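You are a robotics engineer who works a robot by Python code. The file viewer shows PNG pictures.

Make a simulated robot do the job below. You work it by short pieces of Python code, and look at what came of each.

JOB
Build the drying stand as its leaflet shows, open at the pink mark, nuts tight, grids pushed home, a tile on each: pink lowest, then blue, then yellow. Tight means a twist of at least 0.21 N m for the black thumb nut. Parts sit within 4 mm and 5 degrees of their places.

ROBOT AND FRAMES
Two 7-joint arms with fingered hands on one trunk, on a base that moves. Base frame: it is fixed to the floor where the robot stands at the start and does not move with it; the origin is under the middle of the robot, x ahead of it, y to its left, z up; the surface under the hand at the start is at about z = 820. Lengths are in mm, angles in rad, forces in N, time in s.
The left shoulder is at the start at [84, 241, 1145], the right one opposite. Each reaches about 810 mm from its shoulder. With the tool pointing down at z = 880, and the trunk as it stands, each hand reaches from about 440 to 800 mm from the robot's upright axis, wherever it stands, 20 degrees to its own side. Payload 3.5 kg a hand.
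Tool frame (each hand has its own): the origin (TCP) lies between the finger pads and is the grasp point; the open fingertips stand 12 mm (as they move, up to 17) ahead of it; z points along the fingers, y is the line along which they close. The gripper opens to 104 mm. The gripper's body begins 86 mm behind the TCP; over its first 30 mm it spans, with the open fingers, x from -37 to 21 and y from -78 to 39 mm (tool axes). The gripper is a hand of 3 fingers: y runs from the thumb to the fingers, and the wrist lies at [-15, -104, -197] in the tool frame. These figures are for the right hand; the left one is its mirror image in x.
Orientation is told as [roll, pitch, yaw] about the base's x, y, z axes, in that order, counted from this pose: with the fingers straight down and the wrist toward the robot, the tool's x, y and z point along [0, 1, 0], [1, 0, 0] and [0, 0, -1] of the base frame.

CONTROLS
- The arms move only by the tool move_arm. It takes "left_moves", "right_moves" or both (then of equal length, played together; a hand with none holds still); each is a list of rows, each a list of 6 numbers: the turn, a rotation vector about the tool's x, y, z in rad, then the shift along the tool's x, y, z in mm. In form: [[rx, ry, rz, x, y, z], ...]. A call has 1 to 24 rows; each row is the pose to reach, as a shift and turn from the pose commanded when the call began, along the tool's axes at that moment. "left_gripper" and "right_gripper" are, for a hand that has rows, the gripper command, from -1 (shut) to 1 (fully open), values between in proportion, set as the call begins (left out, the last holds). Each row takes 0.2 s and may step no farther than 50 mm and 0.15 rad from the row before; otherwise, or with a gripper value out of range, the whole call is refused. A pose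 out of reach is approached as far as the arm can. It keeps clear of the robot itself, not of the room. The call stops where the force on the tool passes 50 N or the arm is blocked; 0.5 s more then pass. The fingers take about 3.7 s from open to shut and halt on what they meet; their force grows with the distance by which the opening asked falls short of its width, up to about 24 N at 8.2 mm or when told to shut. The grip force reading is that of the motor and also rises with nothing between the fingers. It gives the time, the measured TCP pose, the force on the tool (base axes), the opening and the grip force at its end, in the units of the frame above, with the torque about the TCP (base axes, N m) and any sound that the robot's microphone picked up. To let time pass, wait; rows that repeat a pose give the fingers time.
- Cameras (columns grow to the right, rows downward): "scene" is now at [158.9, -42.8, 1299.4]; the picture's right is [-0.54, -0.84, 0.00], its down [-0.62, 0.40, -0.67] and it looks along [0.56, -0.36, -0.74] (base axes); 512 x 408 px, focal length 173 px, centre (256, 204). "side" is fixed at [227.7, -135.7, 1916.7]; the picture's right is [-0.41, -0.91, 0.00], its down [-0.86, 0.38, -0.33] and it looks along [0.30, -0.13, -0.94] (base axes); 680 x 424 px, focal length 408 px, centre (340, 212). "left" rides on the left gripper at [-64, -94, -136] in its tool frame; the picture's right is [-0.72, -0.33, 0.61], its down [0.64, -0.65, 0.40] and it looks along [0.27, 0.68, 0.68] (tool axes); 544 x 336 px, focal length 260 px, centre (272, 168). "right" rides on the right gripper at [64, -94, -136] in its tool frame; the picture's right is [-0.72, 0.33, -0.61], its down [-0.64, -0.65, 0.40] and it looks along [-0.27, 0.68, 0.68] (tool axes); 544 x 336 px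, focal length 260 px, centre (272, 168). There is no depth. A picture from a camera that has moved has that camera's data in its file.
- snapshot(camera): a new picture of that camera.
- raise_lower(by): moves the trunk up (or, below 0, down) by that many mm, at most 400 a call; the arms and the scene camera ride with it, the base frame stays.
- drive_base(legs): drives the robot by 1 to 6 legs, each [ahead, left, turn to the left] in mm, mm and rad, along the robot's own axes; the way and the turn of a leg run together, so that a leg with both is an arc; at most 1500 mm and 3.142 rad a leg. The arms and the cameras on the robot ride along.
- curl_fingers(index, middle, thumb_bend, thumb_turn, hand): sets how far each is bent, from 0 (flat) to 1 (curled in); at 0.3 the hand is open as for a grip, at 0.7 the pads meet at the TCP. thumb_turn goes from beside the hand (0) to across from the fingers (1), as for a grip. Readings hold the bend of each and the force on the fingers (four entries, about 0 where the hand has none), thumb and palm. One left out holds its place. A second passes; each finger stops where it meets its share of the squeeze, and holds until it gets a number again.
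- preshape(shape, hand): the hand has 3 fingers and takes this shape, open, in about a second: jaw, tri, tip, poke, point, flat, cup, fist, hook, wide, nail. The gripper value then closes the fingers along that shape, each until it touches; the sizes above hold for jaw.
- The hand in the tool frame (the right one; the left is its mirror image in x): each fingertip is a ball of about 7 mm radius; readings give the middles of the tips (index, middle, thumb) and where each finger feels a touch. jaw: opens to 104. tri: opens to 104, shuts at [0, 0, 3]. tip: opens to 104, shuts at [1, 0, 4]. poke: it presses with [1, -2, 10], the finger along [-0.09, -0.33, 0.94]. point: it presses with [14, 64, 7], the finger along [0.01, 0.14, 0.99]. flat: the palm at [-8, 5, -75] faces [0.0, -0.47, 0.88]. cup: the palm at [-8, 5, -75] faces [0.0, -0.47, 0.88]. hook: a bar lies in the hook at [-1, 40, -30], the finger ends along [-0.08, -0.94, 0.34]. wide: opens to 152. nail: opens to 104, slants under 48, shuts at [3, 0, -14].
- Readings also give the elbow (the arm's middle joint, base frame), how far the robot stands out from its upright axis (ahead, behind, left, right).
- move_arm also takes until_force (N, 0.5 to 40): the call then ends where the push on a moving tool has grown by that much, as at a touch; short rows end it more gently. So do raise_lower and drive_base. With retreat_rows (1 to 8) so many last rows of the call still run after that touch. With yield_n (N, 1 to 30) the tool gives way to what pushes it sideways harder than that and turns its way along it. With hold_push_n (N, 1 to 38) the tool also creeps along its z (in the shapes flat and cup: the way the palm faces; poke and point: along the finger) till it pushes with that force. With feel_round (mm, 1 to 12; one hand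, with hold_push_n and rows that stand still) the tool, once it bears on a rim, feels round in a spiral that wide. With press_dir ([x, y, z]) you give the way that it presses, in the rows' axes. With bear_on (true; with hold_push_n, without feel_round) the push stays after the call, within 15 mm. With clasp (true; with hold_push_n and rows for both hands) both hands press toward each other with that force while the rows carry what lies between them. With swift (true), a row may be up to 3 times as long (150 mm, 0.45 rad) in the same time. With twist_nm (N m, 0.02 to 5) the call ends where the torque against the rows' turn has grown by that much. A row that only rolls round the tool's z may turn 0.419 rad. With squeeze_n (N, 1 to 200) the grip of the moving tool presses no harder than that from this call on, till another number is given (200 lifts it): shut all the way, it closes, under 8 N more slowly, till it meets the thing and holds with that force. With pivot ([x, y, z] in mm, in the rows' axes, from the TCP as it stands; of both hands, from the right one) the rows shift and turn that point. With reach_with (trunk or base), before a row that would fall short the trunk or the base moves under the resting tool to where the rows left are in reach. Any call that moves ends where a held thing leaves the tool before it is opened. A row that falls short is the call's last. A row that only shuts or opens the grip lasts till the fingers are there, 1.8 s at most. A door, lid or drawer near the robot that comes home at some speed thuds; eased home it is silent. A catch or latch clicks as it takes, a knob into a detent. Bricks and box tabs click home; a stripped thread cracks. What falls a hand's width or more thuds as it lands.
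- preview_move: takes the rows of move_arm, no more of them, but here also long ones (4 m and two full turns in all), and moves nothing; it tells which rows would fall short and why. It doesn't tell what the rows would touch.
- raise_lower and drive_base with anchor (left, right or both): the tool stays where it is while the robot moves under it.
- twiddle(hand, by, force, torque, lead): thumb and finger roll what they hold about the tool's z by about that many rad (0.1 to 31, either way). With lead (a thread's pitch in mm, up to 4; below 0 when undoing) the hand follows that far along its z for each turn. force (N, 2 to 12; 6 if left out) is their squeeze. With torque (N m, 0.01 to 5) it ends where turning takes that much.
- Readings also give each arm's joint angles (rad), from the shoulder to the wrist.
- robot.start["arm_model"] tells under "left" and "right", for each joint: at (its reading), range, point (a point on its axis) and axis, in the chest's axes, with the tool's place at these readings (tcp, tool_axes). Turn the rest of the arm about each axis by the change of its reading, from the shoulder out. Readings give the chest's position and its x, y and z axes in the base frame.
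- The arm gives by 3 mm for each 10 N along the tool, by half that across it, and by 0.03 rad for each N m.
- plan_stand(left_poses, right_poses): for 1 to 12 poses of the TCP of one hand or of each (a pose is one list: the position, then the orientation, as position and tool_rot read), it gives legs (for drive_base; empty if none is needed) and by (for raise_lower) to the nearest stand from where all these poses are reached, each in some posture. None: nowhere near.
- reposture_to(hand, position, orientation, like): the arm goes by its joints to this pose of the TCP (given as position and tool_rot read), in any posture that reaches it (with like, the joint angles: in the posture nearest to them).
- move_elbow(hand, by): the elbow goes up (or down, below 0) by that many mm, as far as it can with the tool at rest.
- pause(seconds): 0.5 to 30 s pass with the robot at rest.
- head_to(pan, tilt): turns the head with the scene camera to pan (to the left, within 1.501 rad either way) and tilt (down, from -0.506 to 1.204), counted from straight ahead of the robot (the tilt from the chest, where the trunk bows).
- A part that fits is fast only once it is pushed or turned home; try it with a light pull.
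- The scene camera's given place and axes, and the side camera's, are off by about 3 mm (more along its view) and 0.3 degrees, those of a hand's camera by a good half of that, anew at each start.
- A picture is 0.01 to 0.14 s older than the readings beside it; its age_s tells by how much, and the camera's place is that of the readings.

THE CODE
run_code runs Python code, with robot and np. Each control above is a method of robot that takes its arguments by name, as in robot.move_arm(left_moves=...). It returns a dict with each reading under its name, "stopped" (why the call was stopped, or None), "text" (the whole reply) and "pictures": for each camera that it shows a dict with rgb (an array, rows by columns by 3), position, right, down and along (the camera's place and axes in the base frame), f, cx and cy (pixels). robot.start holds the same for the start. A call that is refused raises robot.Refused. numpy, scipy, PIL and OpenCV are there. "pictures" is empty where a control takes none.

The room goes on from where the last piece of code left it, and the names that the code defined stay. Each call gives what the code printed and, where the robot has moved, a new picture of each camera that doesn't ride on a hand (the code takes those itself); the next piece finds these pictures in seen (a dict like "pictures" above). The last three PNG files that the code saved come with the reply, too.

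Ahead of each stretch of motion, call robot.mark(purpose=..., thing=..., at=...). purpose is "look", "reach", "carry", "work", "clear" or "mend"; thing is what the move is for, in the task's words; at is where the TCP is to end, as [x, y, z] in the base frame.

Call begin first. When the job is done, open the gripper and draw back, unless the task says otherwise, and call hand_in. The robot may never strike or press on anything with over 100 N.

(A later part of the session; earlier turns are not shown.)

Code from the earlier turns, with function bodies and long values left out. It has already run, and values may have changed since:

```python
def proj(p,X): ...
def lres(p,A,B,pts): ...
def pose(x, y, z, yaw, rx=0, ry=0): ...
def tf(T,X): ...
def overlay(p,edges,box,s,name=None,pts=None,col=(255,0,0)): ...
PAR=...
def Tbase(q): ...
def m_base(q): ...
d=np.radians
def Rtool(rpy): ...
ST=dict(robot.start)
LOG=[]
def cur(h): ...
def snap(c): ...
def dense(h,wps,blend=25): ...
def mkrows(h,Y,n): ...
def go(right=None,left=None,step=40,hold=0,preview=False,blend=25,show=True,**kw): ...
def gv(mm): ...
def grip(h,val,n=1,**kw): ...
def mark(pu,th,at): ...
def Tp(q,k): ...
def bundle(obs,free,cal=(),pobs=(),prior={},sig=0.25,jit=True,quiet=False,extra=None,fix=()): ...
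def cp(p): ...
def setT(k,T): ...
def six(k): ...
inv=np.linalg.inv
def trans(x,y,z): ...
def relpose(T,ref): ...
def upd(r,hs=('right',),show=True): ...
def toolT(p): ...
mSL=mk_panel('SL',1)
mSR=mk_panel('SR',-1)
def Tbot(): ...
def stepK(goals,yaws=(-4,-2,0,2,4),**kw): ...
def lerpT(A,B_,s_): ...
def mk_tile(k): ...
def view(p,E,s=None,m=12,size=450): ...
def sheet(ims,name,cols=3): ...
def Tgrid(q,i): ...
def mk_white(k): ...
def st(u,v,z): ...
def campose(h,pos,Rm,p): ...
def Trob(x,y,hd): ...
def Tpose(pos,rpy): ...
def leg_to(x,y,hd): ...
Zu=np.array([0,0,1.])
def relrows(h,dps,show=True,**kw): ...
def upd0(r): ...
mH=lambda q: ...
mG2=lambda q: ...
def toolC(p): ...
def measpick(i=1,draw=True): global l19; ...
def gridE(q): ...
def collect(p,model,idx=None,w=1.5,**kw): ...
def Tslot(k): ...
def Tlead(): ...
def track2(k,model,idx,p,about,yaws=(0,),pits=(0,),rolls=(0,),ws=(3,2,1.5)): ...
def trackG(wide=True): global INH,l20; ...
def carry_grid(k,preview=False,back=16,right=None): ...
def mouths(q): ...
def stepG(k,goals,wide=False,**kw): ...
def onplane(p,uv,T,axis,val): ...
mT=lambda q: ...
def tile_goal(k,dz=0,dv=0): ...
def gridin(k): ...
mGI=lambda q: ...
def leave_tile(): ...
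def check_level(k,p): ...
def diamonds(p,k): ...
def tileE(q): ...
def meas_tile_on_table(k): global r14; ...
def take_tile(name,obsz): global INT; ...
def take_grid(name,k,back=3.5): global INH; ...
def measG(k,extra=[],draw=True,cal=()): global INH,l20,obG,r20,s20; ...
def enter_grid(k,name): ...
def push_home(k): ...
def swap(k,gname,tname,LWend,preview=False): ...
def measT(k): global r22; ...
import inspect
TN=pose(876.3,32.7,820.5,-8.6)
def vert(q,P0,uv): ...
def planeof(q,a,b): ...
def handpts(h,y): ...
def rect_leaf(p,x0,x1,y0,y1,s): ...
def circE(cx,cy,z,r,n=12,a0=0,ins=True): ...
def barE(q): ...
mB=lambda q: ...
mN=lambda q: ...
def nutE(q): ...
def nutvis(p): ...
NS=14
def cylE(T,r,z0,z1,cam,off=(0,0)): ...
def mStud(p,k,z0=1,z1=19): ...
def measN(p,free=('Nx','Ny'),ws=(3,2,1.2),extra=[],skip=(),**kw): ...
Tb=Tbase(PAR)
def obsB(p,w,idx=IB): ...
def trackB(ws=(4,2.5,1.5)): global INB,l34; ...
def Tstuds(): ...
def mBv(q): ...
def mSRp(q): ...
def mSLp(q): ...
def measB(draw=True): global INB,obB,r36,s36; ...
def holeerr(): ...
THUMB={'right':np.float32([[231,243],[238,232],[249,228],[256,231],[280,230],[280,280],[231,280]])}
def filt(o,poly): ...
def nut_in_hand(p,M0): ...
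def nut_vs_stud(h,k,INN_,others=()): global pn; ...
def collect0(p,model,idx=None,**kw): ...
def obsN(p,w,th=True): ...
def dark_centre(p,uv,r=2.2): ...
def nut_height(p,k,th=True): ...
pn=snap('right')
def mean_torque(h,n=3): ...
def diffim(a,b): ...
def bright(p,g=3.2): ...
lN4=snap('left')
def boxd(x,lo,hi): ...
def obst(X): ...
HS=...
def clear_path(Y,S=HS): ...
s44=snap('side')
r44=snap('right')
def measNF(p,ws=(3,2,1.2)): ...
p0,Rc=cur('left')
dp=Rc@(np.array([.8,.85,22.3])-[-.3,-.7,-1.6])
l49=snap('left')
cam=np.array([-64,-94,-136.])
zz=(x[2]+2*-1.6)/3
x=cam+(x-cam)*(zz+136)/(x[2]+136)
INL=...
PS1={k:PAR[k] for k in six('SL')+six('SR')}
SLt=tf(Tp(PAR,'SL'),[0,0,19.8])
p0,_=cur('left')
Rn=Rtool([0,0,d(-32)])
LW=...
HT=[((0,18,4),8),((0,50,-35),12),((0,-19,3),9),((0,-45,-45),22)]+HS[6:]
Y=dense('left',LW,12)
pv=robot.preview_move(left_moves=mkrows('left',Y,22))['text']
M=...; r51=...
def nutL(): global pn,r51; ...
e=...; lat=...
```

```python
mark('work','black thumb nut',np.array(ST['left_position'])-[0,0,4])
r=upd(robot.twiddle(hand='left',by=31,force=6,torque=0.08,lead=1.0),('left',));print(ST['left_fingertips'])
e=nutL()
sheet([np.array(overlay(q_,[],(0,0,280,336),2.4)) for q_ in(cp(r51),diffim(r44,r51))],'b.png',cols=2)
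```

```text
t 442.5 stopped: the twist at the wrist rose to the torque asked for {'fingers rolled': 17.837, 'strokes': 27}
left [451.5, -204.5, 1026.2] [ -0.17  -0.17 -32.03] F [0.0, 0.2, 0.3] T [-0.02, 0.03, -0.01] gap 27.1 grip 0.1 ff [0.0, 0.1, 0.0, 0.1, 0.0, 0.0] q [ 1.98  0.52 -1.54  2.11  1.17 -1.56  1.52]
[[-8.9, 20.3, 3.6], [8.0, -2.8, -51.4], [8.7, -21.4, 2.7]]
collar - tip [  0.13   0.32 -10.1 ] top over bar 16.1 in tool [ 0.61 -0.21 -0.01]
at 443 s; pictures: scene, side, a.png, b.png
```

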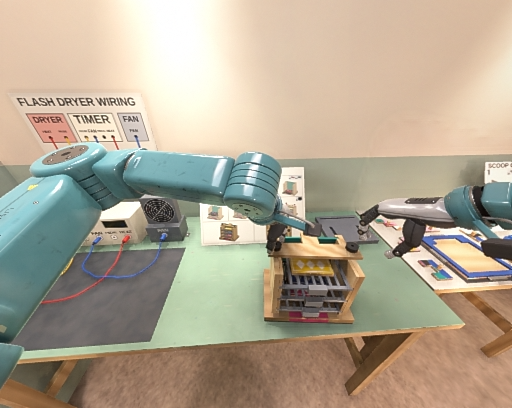

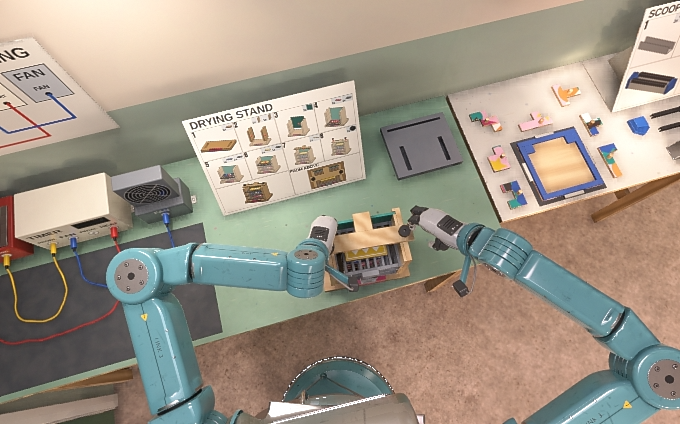

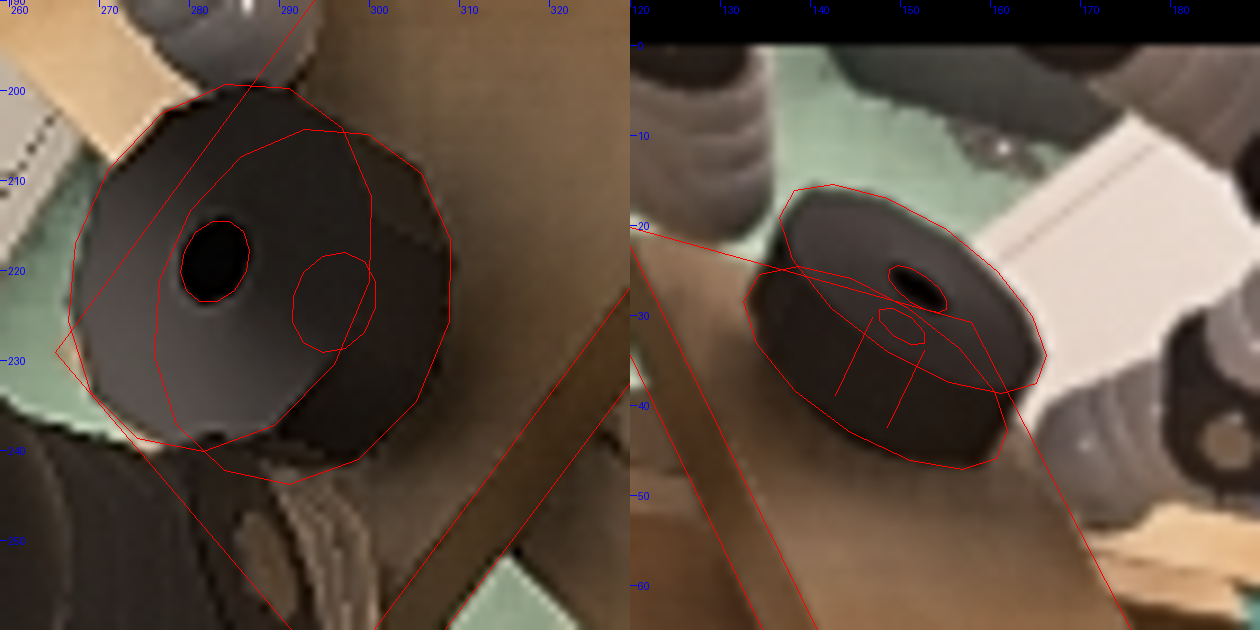

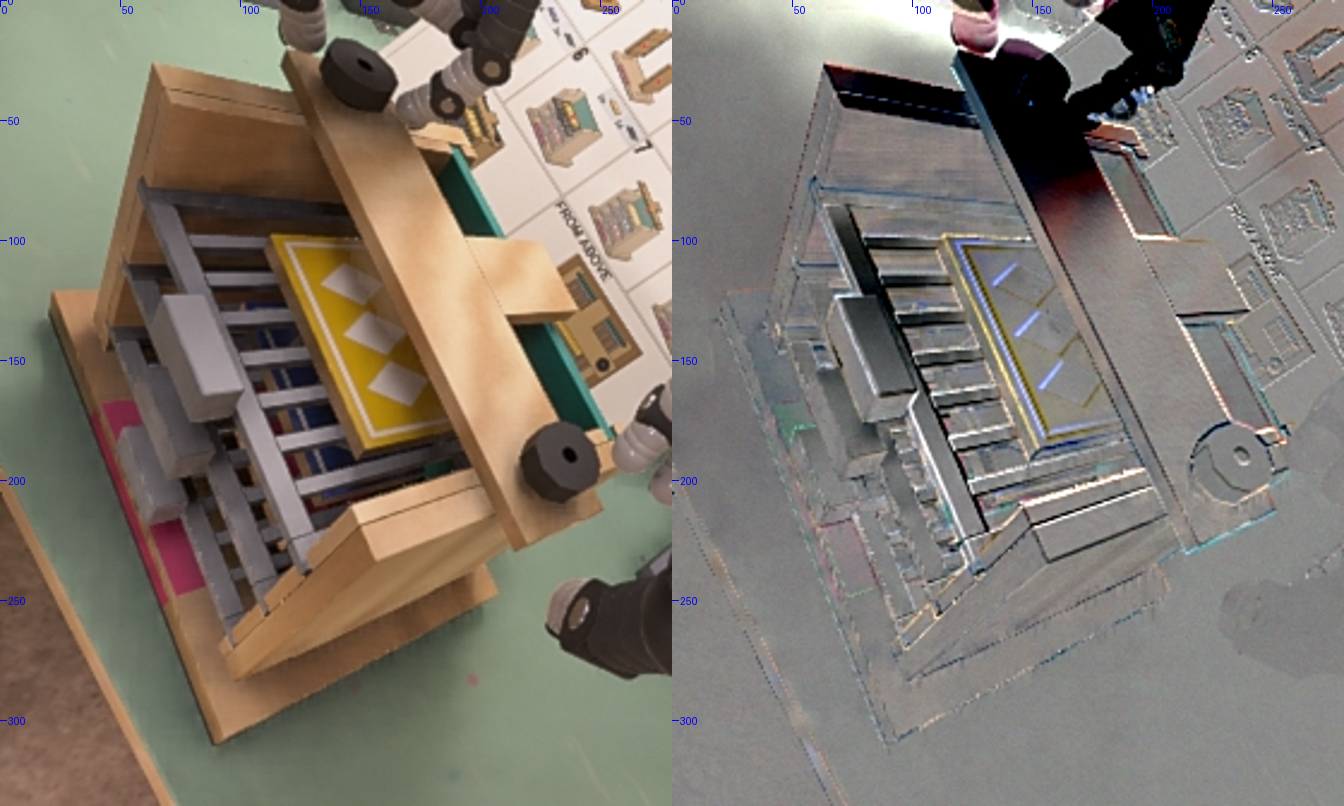

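```python
rA=r51;lA=pn
r=upd(robot.move_arm(left_moves=[[0,0,0,.7,.4,1.5]]*3,left_gripper=-1,squeeze_n=18),('left',));print(ST['left_fingertips'])
lB=snap('left')
r=upd(robot.move_arm(left_moves=[[0,0,0.05*i,0,0,0] for i in range(1,17)],pivot=[-.1,-.6,3],twist_nm=0.28),('left',));print(ST['left_fingertips'])
lC=snap('left');rC=snap('right')
grip('left',gv(37))
lD=snap('left');rD=snap('right')
sheet([np.array(overlay(bright(p),[],(254,190,314,250),9)) for p in(lB,lC,lD)]+[np.array(overlay(bright(p,3),[],(120,0,180,60),9)) for p in(rA,rC,rD)],'c.png')
sheet([np.array(overlay(q_,[],(0,0,280,336),2.2)) for q_ in(cp(rD),diffim(rA,rC),diffim(rA,rD))],'b.png')
```

```text
t 443.7 stopped: None {'left_mean force': [-0.47, -0.5, 1.37], 'left_touch': [[-1.1, 13.0, 4.0], None, [-0.4, -13.8, 2.9]], 'right_mean force': [-0.03, 0.03, -0.31]}
left [450.5, -203.7, 1024.0] [ -0.17  -0.17 -32.03] F [-1.0, 0.6, 0.7] T [0.02, 0.01, 0.03] gap 20.8 grip 18.3 ff [16.3, 0.0, 0.1, 0.1, 17.4, 0.0] q [ 1.97  0.53 -1.55  2.11  1.16 -1.56  1.52]
[[-0.4, 17.2, 4.1], [8.7, -3.8, -51.0], [0.5, -18.8, 2.0]]
t 448.7 stopped: stopped in row 13 (left hand): the torque grew by the amount asked; the commanded pose is now the measured one {'left_touch': [[-1.3, 12.9, 4.1], None, [1.5, -12.4, 3.5]]}
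left [449.5, -204.4, 1026.5] [ -0.4   -0.17 -64.63] F [-3.7, -1.7, 0.0] T [-0.02, -0.02, 0.13] gap 19.4 grip 18.0 ff [17.6, 0.0, 0.0, 0.0, 18.5, 0.1] q [ 1.91  0.69 -1.49  2.09  1.3  -1.21  0.85]
[[-0.4, 17.2, 4.1], [9.0, -3.5, -58.3], [2.1, -17.9, 2.9]]
t 451.1 stopped: None {'left_mean force': [-0.16, -0.13, 0.01], 'right_mean force': [-0.07, 0.17, -0.03]}
left [449.5, -203.1, 1026.2] [ -0.4   -0.17 -64.74] F [0.4, -0.3, 0.1] T [0.0, -0.04, 0.02] gap 35.9 grip 0.0 ff [0.1, 0.1, 0.1, 0.1, 0.0, 0.0] q [ 1.91  0.69 -1.49  2.09  1.3  -1.21  0.85]
at 451 s; pictures: scene, side, c.png, b.png
```

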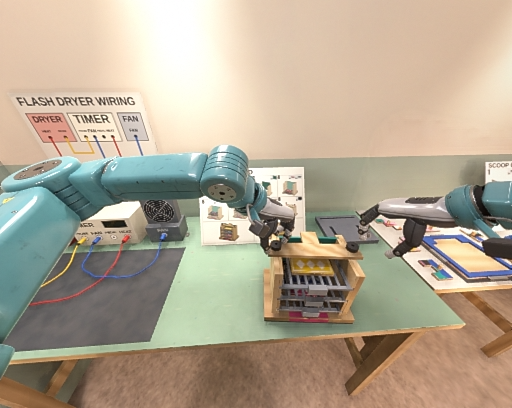

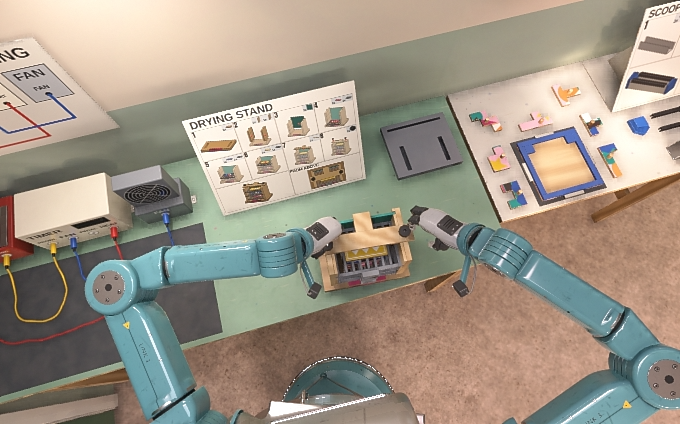

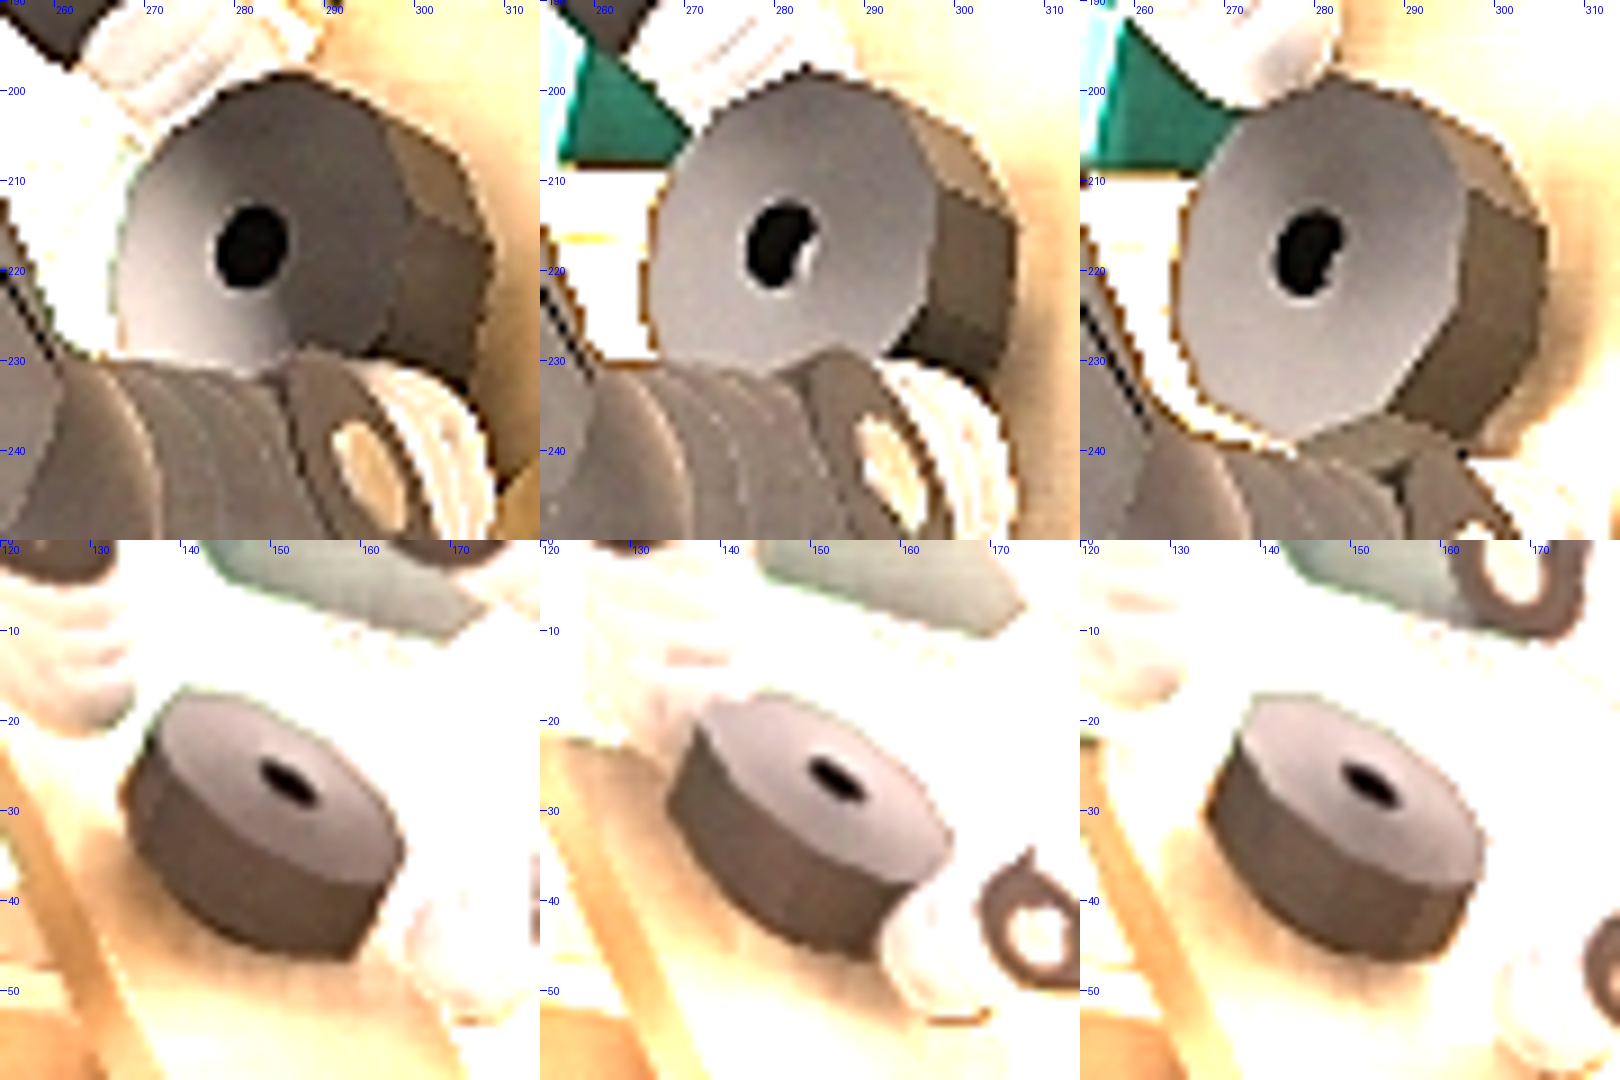

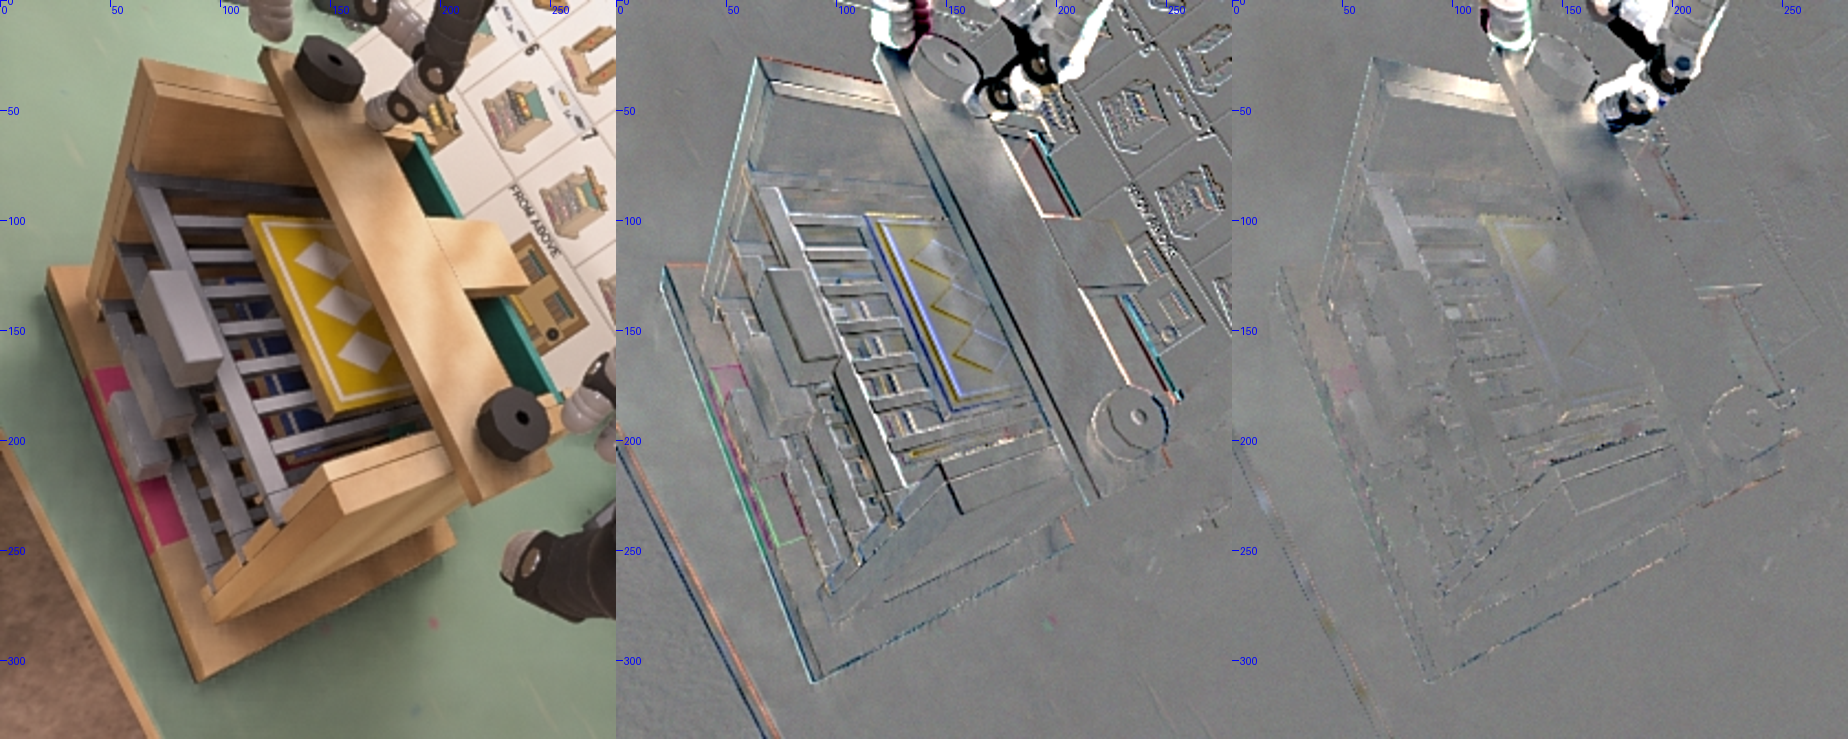

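```python
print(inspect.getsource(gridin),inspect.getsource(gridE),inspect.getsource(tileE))
A=np.array([l['right_torque'] for l in LOG if 'right_torque' in l and l['right_grasp_force']<1]);print(A.mean(0),A.std(0),len(A))
A=np.array([l['left_torque'] for l in LOG if 'left_torque' in l and l['left_grasp_force']<1]);print(A.mean(0),A.std(0),len(A))
cD=snap('scene');sD=snap('side')
E=[]
for k in('g1','g2','g3'):
    gridin(k);E+=[mGI(PAR)[i] for i in(0,4,12,13,14,15)];setT('T',tile_goal(k));E+=mT(PAR)[:4]
overlay(cp(lD),E,(272,0,544,336),3.6,'a.png');overlay(cp(rD),E,(20,60,220,300),5,'b.png');overlay(cp(cD),E,(255,225,375,330),9,'c.png')
```

```text
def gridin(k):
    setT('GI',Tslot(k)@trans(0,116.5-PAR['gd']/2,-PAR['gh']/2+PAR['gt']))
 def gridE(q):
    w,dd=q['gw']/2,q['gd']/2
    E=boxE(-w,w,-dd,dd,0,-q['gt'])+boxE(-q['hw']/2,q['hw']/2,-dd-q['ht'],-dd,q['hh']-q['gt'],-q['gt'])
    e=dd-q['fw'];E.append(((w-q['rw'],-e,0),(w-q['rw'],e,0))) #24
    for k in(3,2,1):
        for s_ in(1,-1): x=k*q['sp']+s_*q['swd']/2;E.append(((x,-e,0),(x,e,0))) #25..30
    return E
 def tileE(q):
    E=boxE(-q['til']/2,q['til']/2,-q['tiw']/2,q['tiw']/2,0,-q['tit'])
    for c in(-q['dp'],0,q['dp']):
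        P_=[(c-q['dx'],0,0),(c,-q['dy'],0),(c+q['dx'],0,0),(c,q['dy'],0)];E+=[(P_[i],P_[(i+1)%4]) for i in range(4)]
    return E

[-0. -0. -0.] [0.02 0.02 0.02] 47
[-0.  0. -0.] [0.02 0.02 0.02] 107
at 451 s; pictures: a.png, b.png, c.png
```

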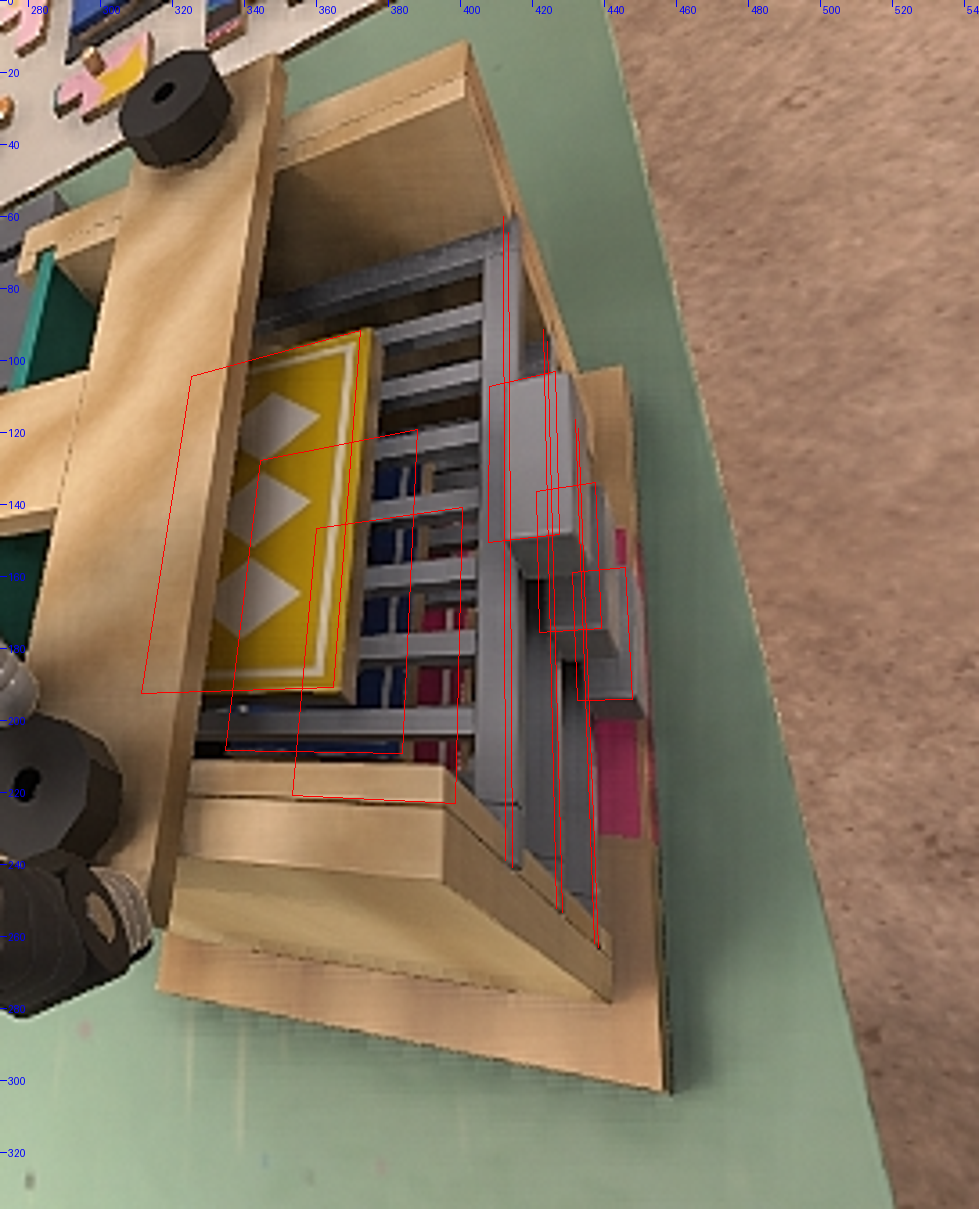

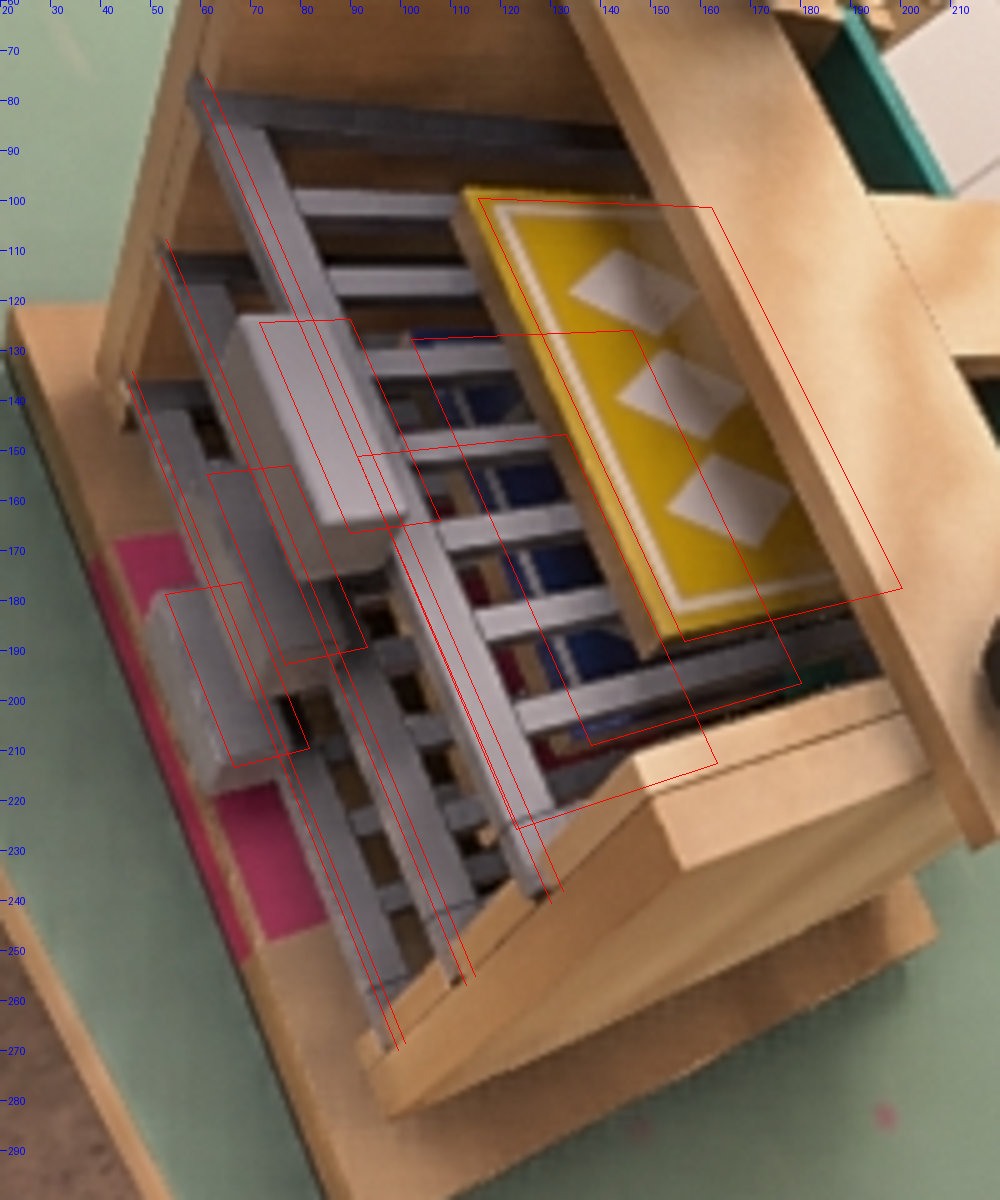

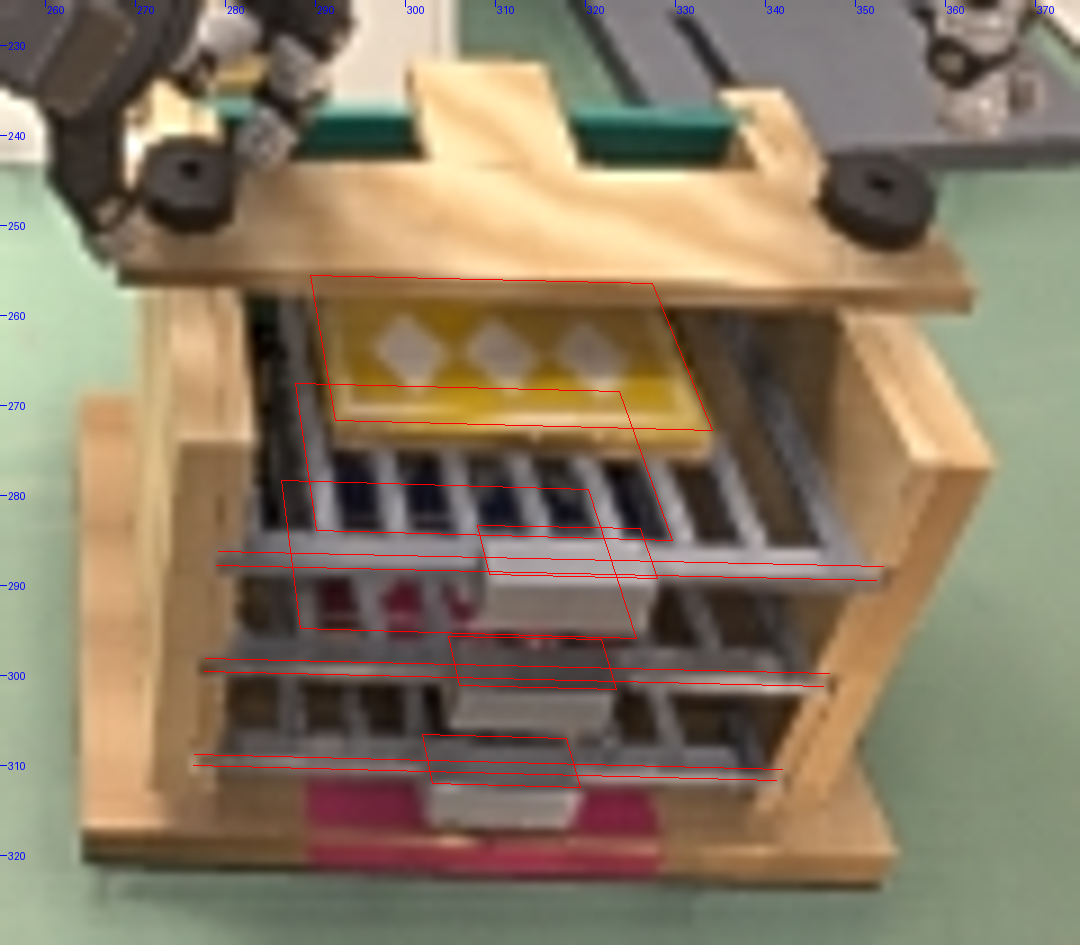

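```python
def survey(pics,draw=True):
    out={}
    P0={k:PAR[k] for k in six('SL')+six('SR')+six('B')+['bx','by','byaw']}
    for w in(2.5,1.5,1.1):
        ob=[]
        for p in pics:
            if p['cam']=='side': ob+=[collect(p,mB,[0,2,3,5,6,7],w=1.3),collect(p,m_base,[0,3],w=1.3),collect(p,mSLp,[0,4],w=1.3),collect(p,mSRp,[0,4],w=1.3)];continue
            ob+=[collect(p,mB,[0,2,3,7],w=w),collect(p,mSLp,[0,1,4],w=w),collect(p,mSRp,[0,1,4],w=w),collect(p,mSL,[4,5],w=w),collect(p,mSR,[4,5],w=w),collect(p,m_base,[0,1,3],w=min(w,1.5))]
        fr=['Bx','By','Bz','Byaw','SLx','SLy','SLyaw','SLry','SLrx','SLz','SRx','SRy','SRyaw','SRry','SRrx','SRz','bx','by','byaw']
        bundle(ob,fr,prior={k:(P0[k],.6) for k in fr},quiet=True)
    Tb_=Tbase(PAR);print('base',[round(PAR[k],2) for k in('bx','by','byaw')])
    for k in('SL','SR','B'): print(k,*relpose(Tp(PAR,k),Tb_))
    E=[];hp=[p for p in pics if p['cam'] in('left','right')]
    for k in('g1','g2','g3'):
        for key,model,idx in(('GI',mGI,[0,12,13,14,15]),('T',mT,[0,1,3,4])):
            best=None
            for dv in(0,-1.5,-3):
                if key=='GI': gridin(k);setT('GI',Tp(PAR,'GI')@trans(0,dv,0))
                else: setT('T',tile_goal(k,0,dv))
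                fr=[key+'x',key+'y',key+'yaw']
                for w in(1.8,1.2): bundle([collect(p,model,idx,w=w,chunk=5) for p in hp],fr,jit=False,quiet=True,prior={kk:(PAR[kk],2) for kk in fr})
                Em=model(PAR);sc_=sum((np.abs(lres(cp(p),*Em[i],e))<0.45).sum() for p in hp for i,e in collect(p,model,idx,w=1.2,chunk=5,thr=10)[2])
                if best is None or sc_>best[0]: best=(sc_,Tp(PAR,key))
            setT(key,best[1]);p_,r_=relpose(best[1],Tb_);out[k,key]=best[1];print(k,key,best[0],p_[:2],r_[2].round(2));E+=[model(PAR)[i] for i in idx]
    if draw:
        for p,nm in zip(hp,'ab'):
            uv=proj(cp(p),np.array([x for e in E for x in e]));lo=np.maximum(uv.min(0)-12,0).astype(int);hi=np.minimum(uv.max(0)+12,[544,336]).astype(int)
            overlay(bright(p,1.5),E,(int(lo[0]),int(lo[1]),int(hi[0]),int(hi[1])),5,nm+'.png')
    return out
SV=survey([lD,rD,sD])
```

```text
base [429.11, -291.86, -13.86]
SL [-89.78   0.34 160.25] [0.01 0.28 0.16]
SR [ 89.18   0.24 160.1 ] [0.03 0.07 0.29]
B [  0.5    0.46 169.21] [ 0.    0.   -0.57]
g1 GI 67 [-0.57 -8.29] 0.02
g1 T 100 [-0.92 -8.99] -0.73
g2 GI 41 [-1.73 -6.93] 0.07
g2 T 55 [-0.47 -7.59] -1.76
g3 GI 42 [ 0.23 -8.5 ] -0.11
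g3 T 36 [-1.26 -7.31] 0.33
at 451 s; pictures: a.png, b.png
```

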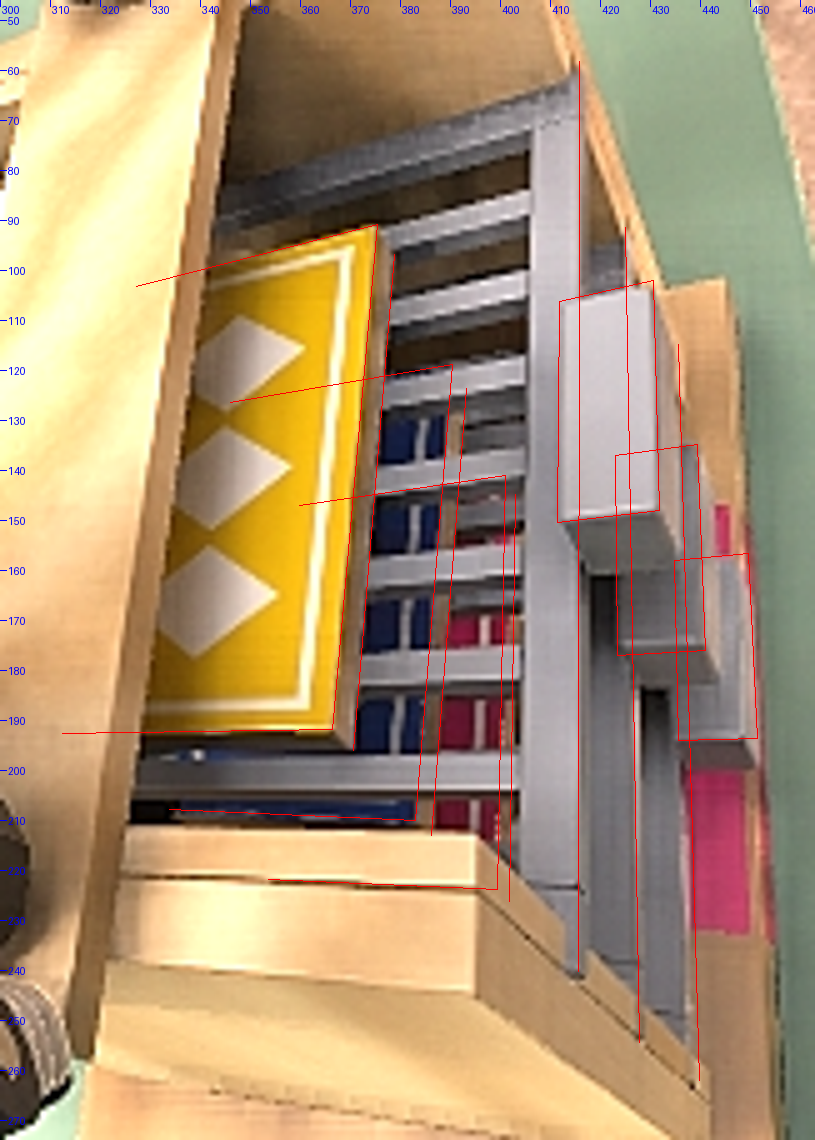

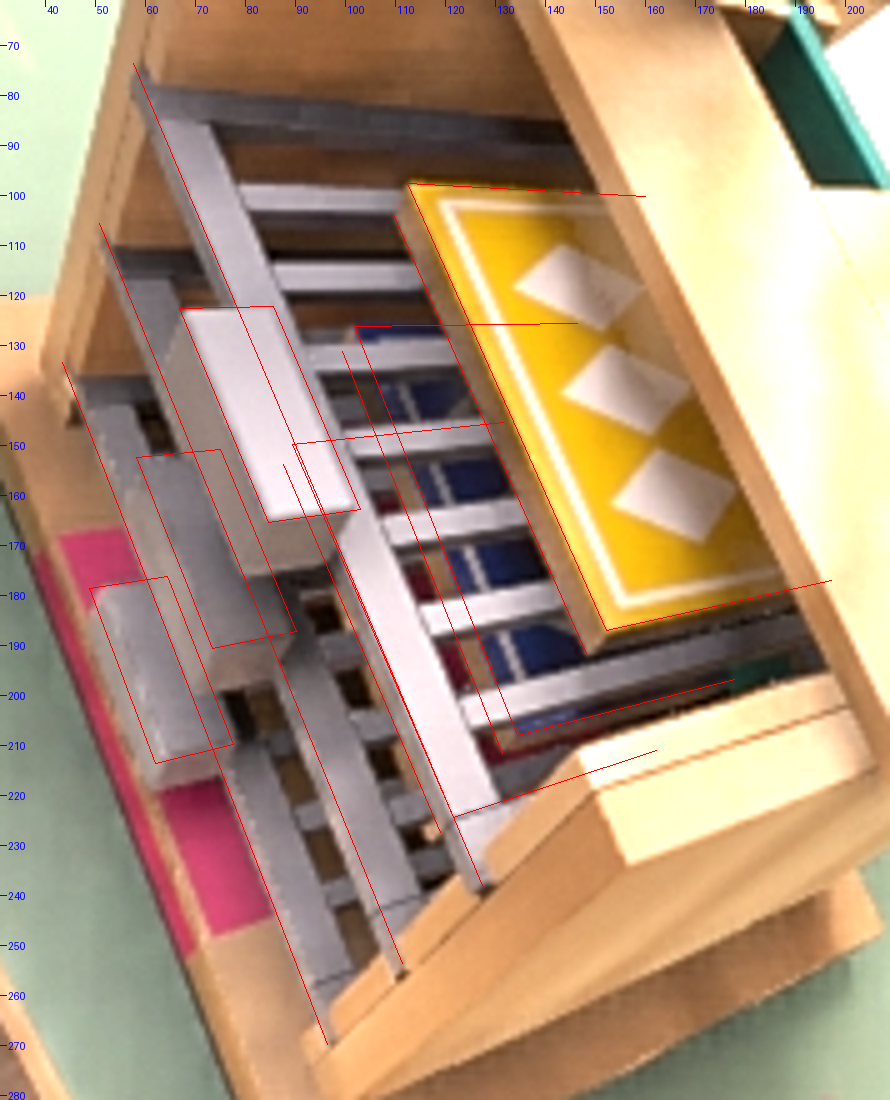

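```python
NS=10;PAR.update(nR=14.2,nh=11);tipR=tf(Tp(PAR,'SR'),[0,0,24]);best=None
for a in range(0,36,6):
    setT('N',pose(tipR[0],tipR[1],PAR['Bz']+16,a))
    for w in(2,1.2): s_=bundle(obsN(rD,w,False)+obsN(lD,w,False),['Nx','Ny','Nz','Nyaw'],jit=False,quiet=True)
    c_=s_.cost/len(s_.fun)
    if best is None or c_<best[0]: best=(c_,Tp(PAR,'N'))
setT('N',best[1]);TNR=best[1].copy();print(best[0],TNR[:3,3]-tipR,PAR['Nyaw'])
flats=[(PAR['Nyaw']-90+18+36*i+180)%360-180 for i in range(10)];yw=min(flats,key=lambda a:abs(a-18));print('yaw',yw)
im0=np.array(overlay(bright(rD),mN(PAR)[:10],(205,165,265,225),9))
Rn=Rtool([0,0,d(yw)]);G=TNR[:3,3]-Rn@[0,-.6,-1.9]
mark('reach','black thumb nut',G)
upd(robot.preshape(shape='tip',hand='right'))
go(right=[(G+[0,0,22],Rn),(G,None)],blend=10,step=11,right_gripper=gv(38))
pn=snap('right')
for w in(2.5,1.3): bundle([collect(pn,mB,[0,2,3,5,7,8],w=w),collect(pn,mSRp,[0,4],w=w)]+obsN(pn,w),[],quiet=True)
xN=tf(inv(toolC(pn)),TNR[:3,3]);print(xN,ST['right_fingertips'])
sheet([im0,np.array(overlay(bright(pn),mN(PAR)[:10],(230,190,290,250),9))],'a.png',cols=2)
```

```text
0.40139767472967514 [-0.1  -0.67  1.14] 5.440445557289844
yaw 5.4404455572898485
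t 452.0 stopped: None {}
right [376.3, -404.1, 1057.3] [-0.17 -7.51 17.93] F [0.2, -0.8, -0.3] T [0.01, -0.01, 0.03] gap 92.0 grip 0.0 ff [0.1, 0.1, 0.0, 0.1, 0.1, 0.0] q [ 2.22  0.96 -1.83  2.02  1.66 -0.82  0.29]
t 454.8 stopped: None {}
right [409.1, -378.0, 1024.2] [-0.11 -0.17  5.27] F [-1.4, 0.2, -1.0] T [0.0, 0.01, -0.02] gap 36.9 grip 0.1 ff [0.0, 0.0, 0.0, 0.0, 0.0, 0.1] q [ 2.2   0.72 -1.88  1.94  1.47 -0.92  0.72]
[-0.43 -0.86 -1.65] [[-0.6, 26.4, 3.6], [-8.3, -4.1, -46.9], [-0.7, -26.6, 2.9]]
at 455 s; pictures: scene, side, a.png
```

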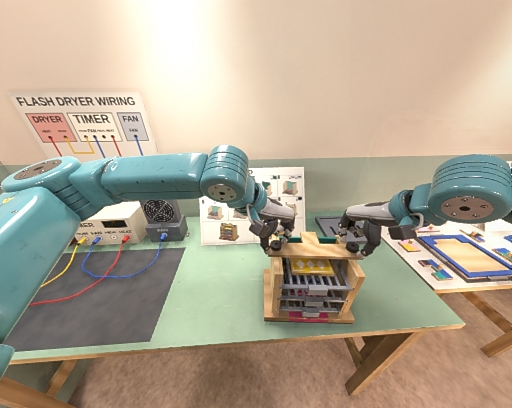

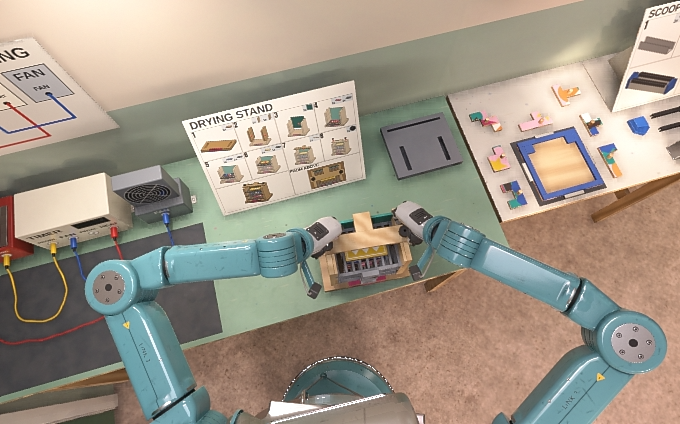

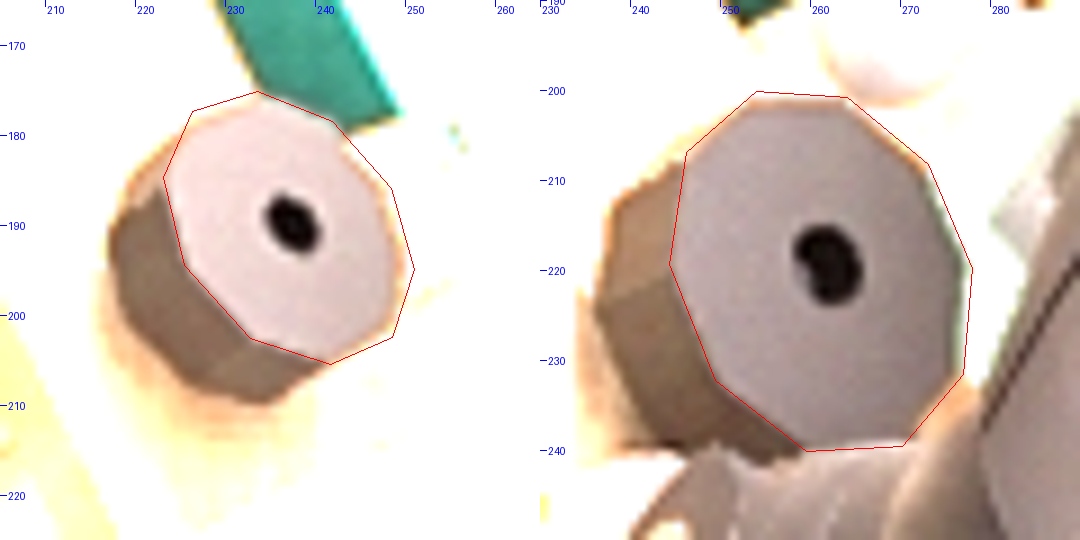

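```python
lA=snap('left');rA=pn
mark('work','black thumb nut',ST['right_position'])
r=upd(robot.move_arm(right_moves=[[0,0,0,-.3,-.2,0]]*3,right_gripper=-1,squeeze_n=18));print(ST['right_fingertips'])
r=upd(robot.move_arm(right_moves=[[0,0,0.05*i,0,0,0] for i in range(1,11)],pivot=[0,-.6,3],twist_nm=0.28));print(ST['right_fingertips'])
rC=snap('right')
grip('right',gv(37))
lD=snap('left');rD=snap('right')
sheet([np.array(overlay(bright(p),[],(230,190,290,250),9)) for p in(rA,rC,rD)]+[np.array(overlay(q_,[],(290,0,350,60),9)) for q_ in(bright(lA),bright(lD),diffim(lA,lD))],'c.png')
sheet([np.array(overlay(q_,[],(230,0,510,336),2.6)) for q_ in(cp(lD),diffim(lA,lD))],'b.png',cols=2)
def nutyaw(p):
    best=None
    for a in range(-24,12,4):
        setT('N',pose(*TNR[:3,3],a))
        for w in(2,1.2): s_=bundle(obsN(p,w),['Nx','Ny','Nyaw'],jit=False,quiet=True)
        c_=s_.cost/len(s_.fun)
        if best is None or c_<best[0]: best=(c_,PAR['Nyaw'])
    return best
print(nutyaw(rA),nutyaw(rD))
```

```text
t 456.6 stopped: None {'left_mean force': [0.18, 0.21, -0.06], 'right_mean force': [-0.43, 1.79, -0.24], 'right_touch': [[0.4, 12.9, 4.0], None, [0.3, -15.5, 3.6]]}
right [407.7, -378.9, 1023.9] [-0.11 -0.17  5.21] F [-1.4, 1.0, -0.2] T [0.02, 0.02, -0.04] gap 23.4 grip 18.2 ff [15.4, 0.0, 0.0, 0.0, 16.2, 0.1] q [ 2.2   0.72 -1.88  1.94  1.48 -0.92  0.72]
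[[0.2, 16.8, 3.8], [-9.1, -3.4, -55.2], [0.1, -18.9, 2.9]]
t 459.4 stopped: None {'right_touch': [[0.9, 12.5, 4.7], None, [-2.5, -14.1, 1.6]]}
right [408.3, -378.8, 1023.2] [ -0.17  -0.17 -23.03] F [0.4, 0.1, -0.1] T [-0.01, -0.05, 0.24] gap 21.5 grip 18.4 ff [17.3, 0.0, 0.0, 0.0, 17.4, 0.0] q [ 2.28  0.59 -1.95  2.    1.29 -1.16  1.39]
[[1.4, 15.0, 3.7], [-8.1, -1.7, -59.3], [-3.8, -18.7, 2.2]]
t 460.7 stopped: None {'left_mean force': [0.18, -0.13, 0.07], 'right_mean force': [0.0, 0.02, -0.63]}
right [409.4, -379.5, 1024.3] [ -0.11  -0.17 -23.32] F [-0.6, -0.3, 0.4] T [0.01, -0.01, 0.0] gap 38.0 grip 0.0 ff [0.1, 0.0, 0.0, 0.0, 0.1, 0.1] q [ 2.28  0.59 -1.95  2.    1.3  -1.16  1.4 ]
(np.float64(0.5529978025924749), -0.10255695324482608) (np.float64(0.4749688430700173), 6.163869794548502)
at 461 s; pictures: scene, side, c.png, b.png
```

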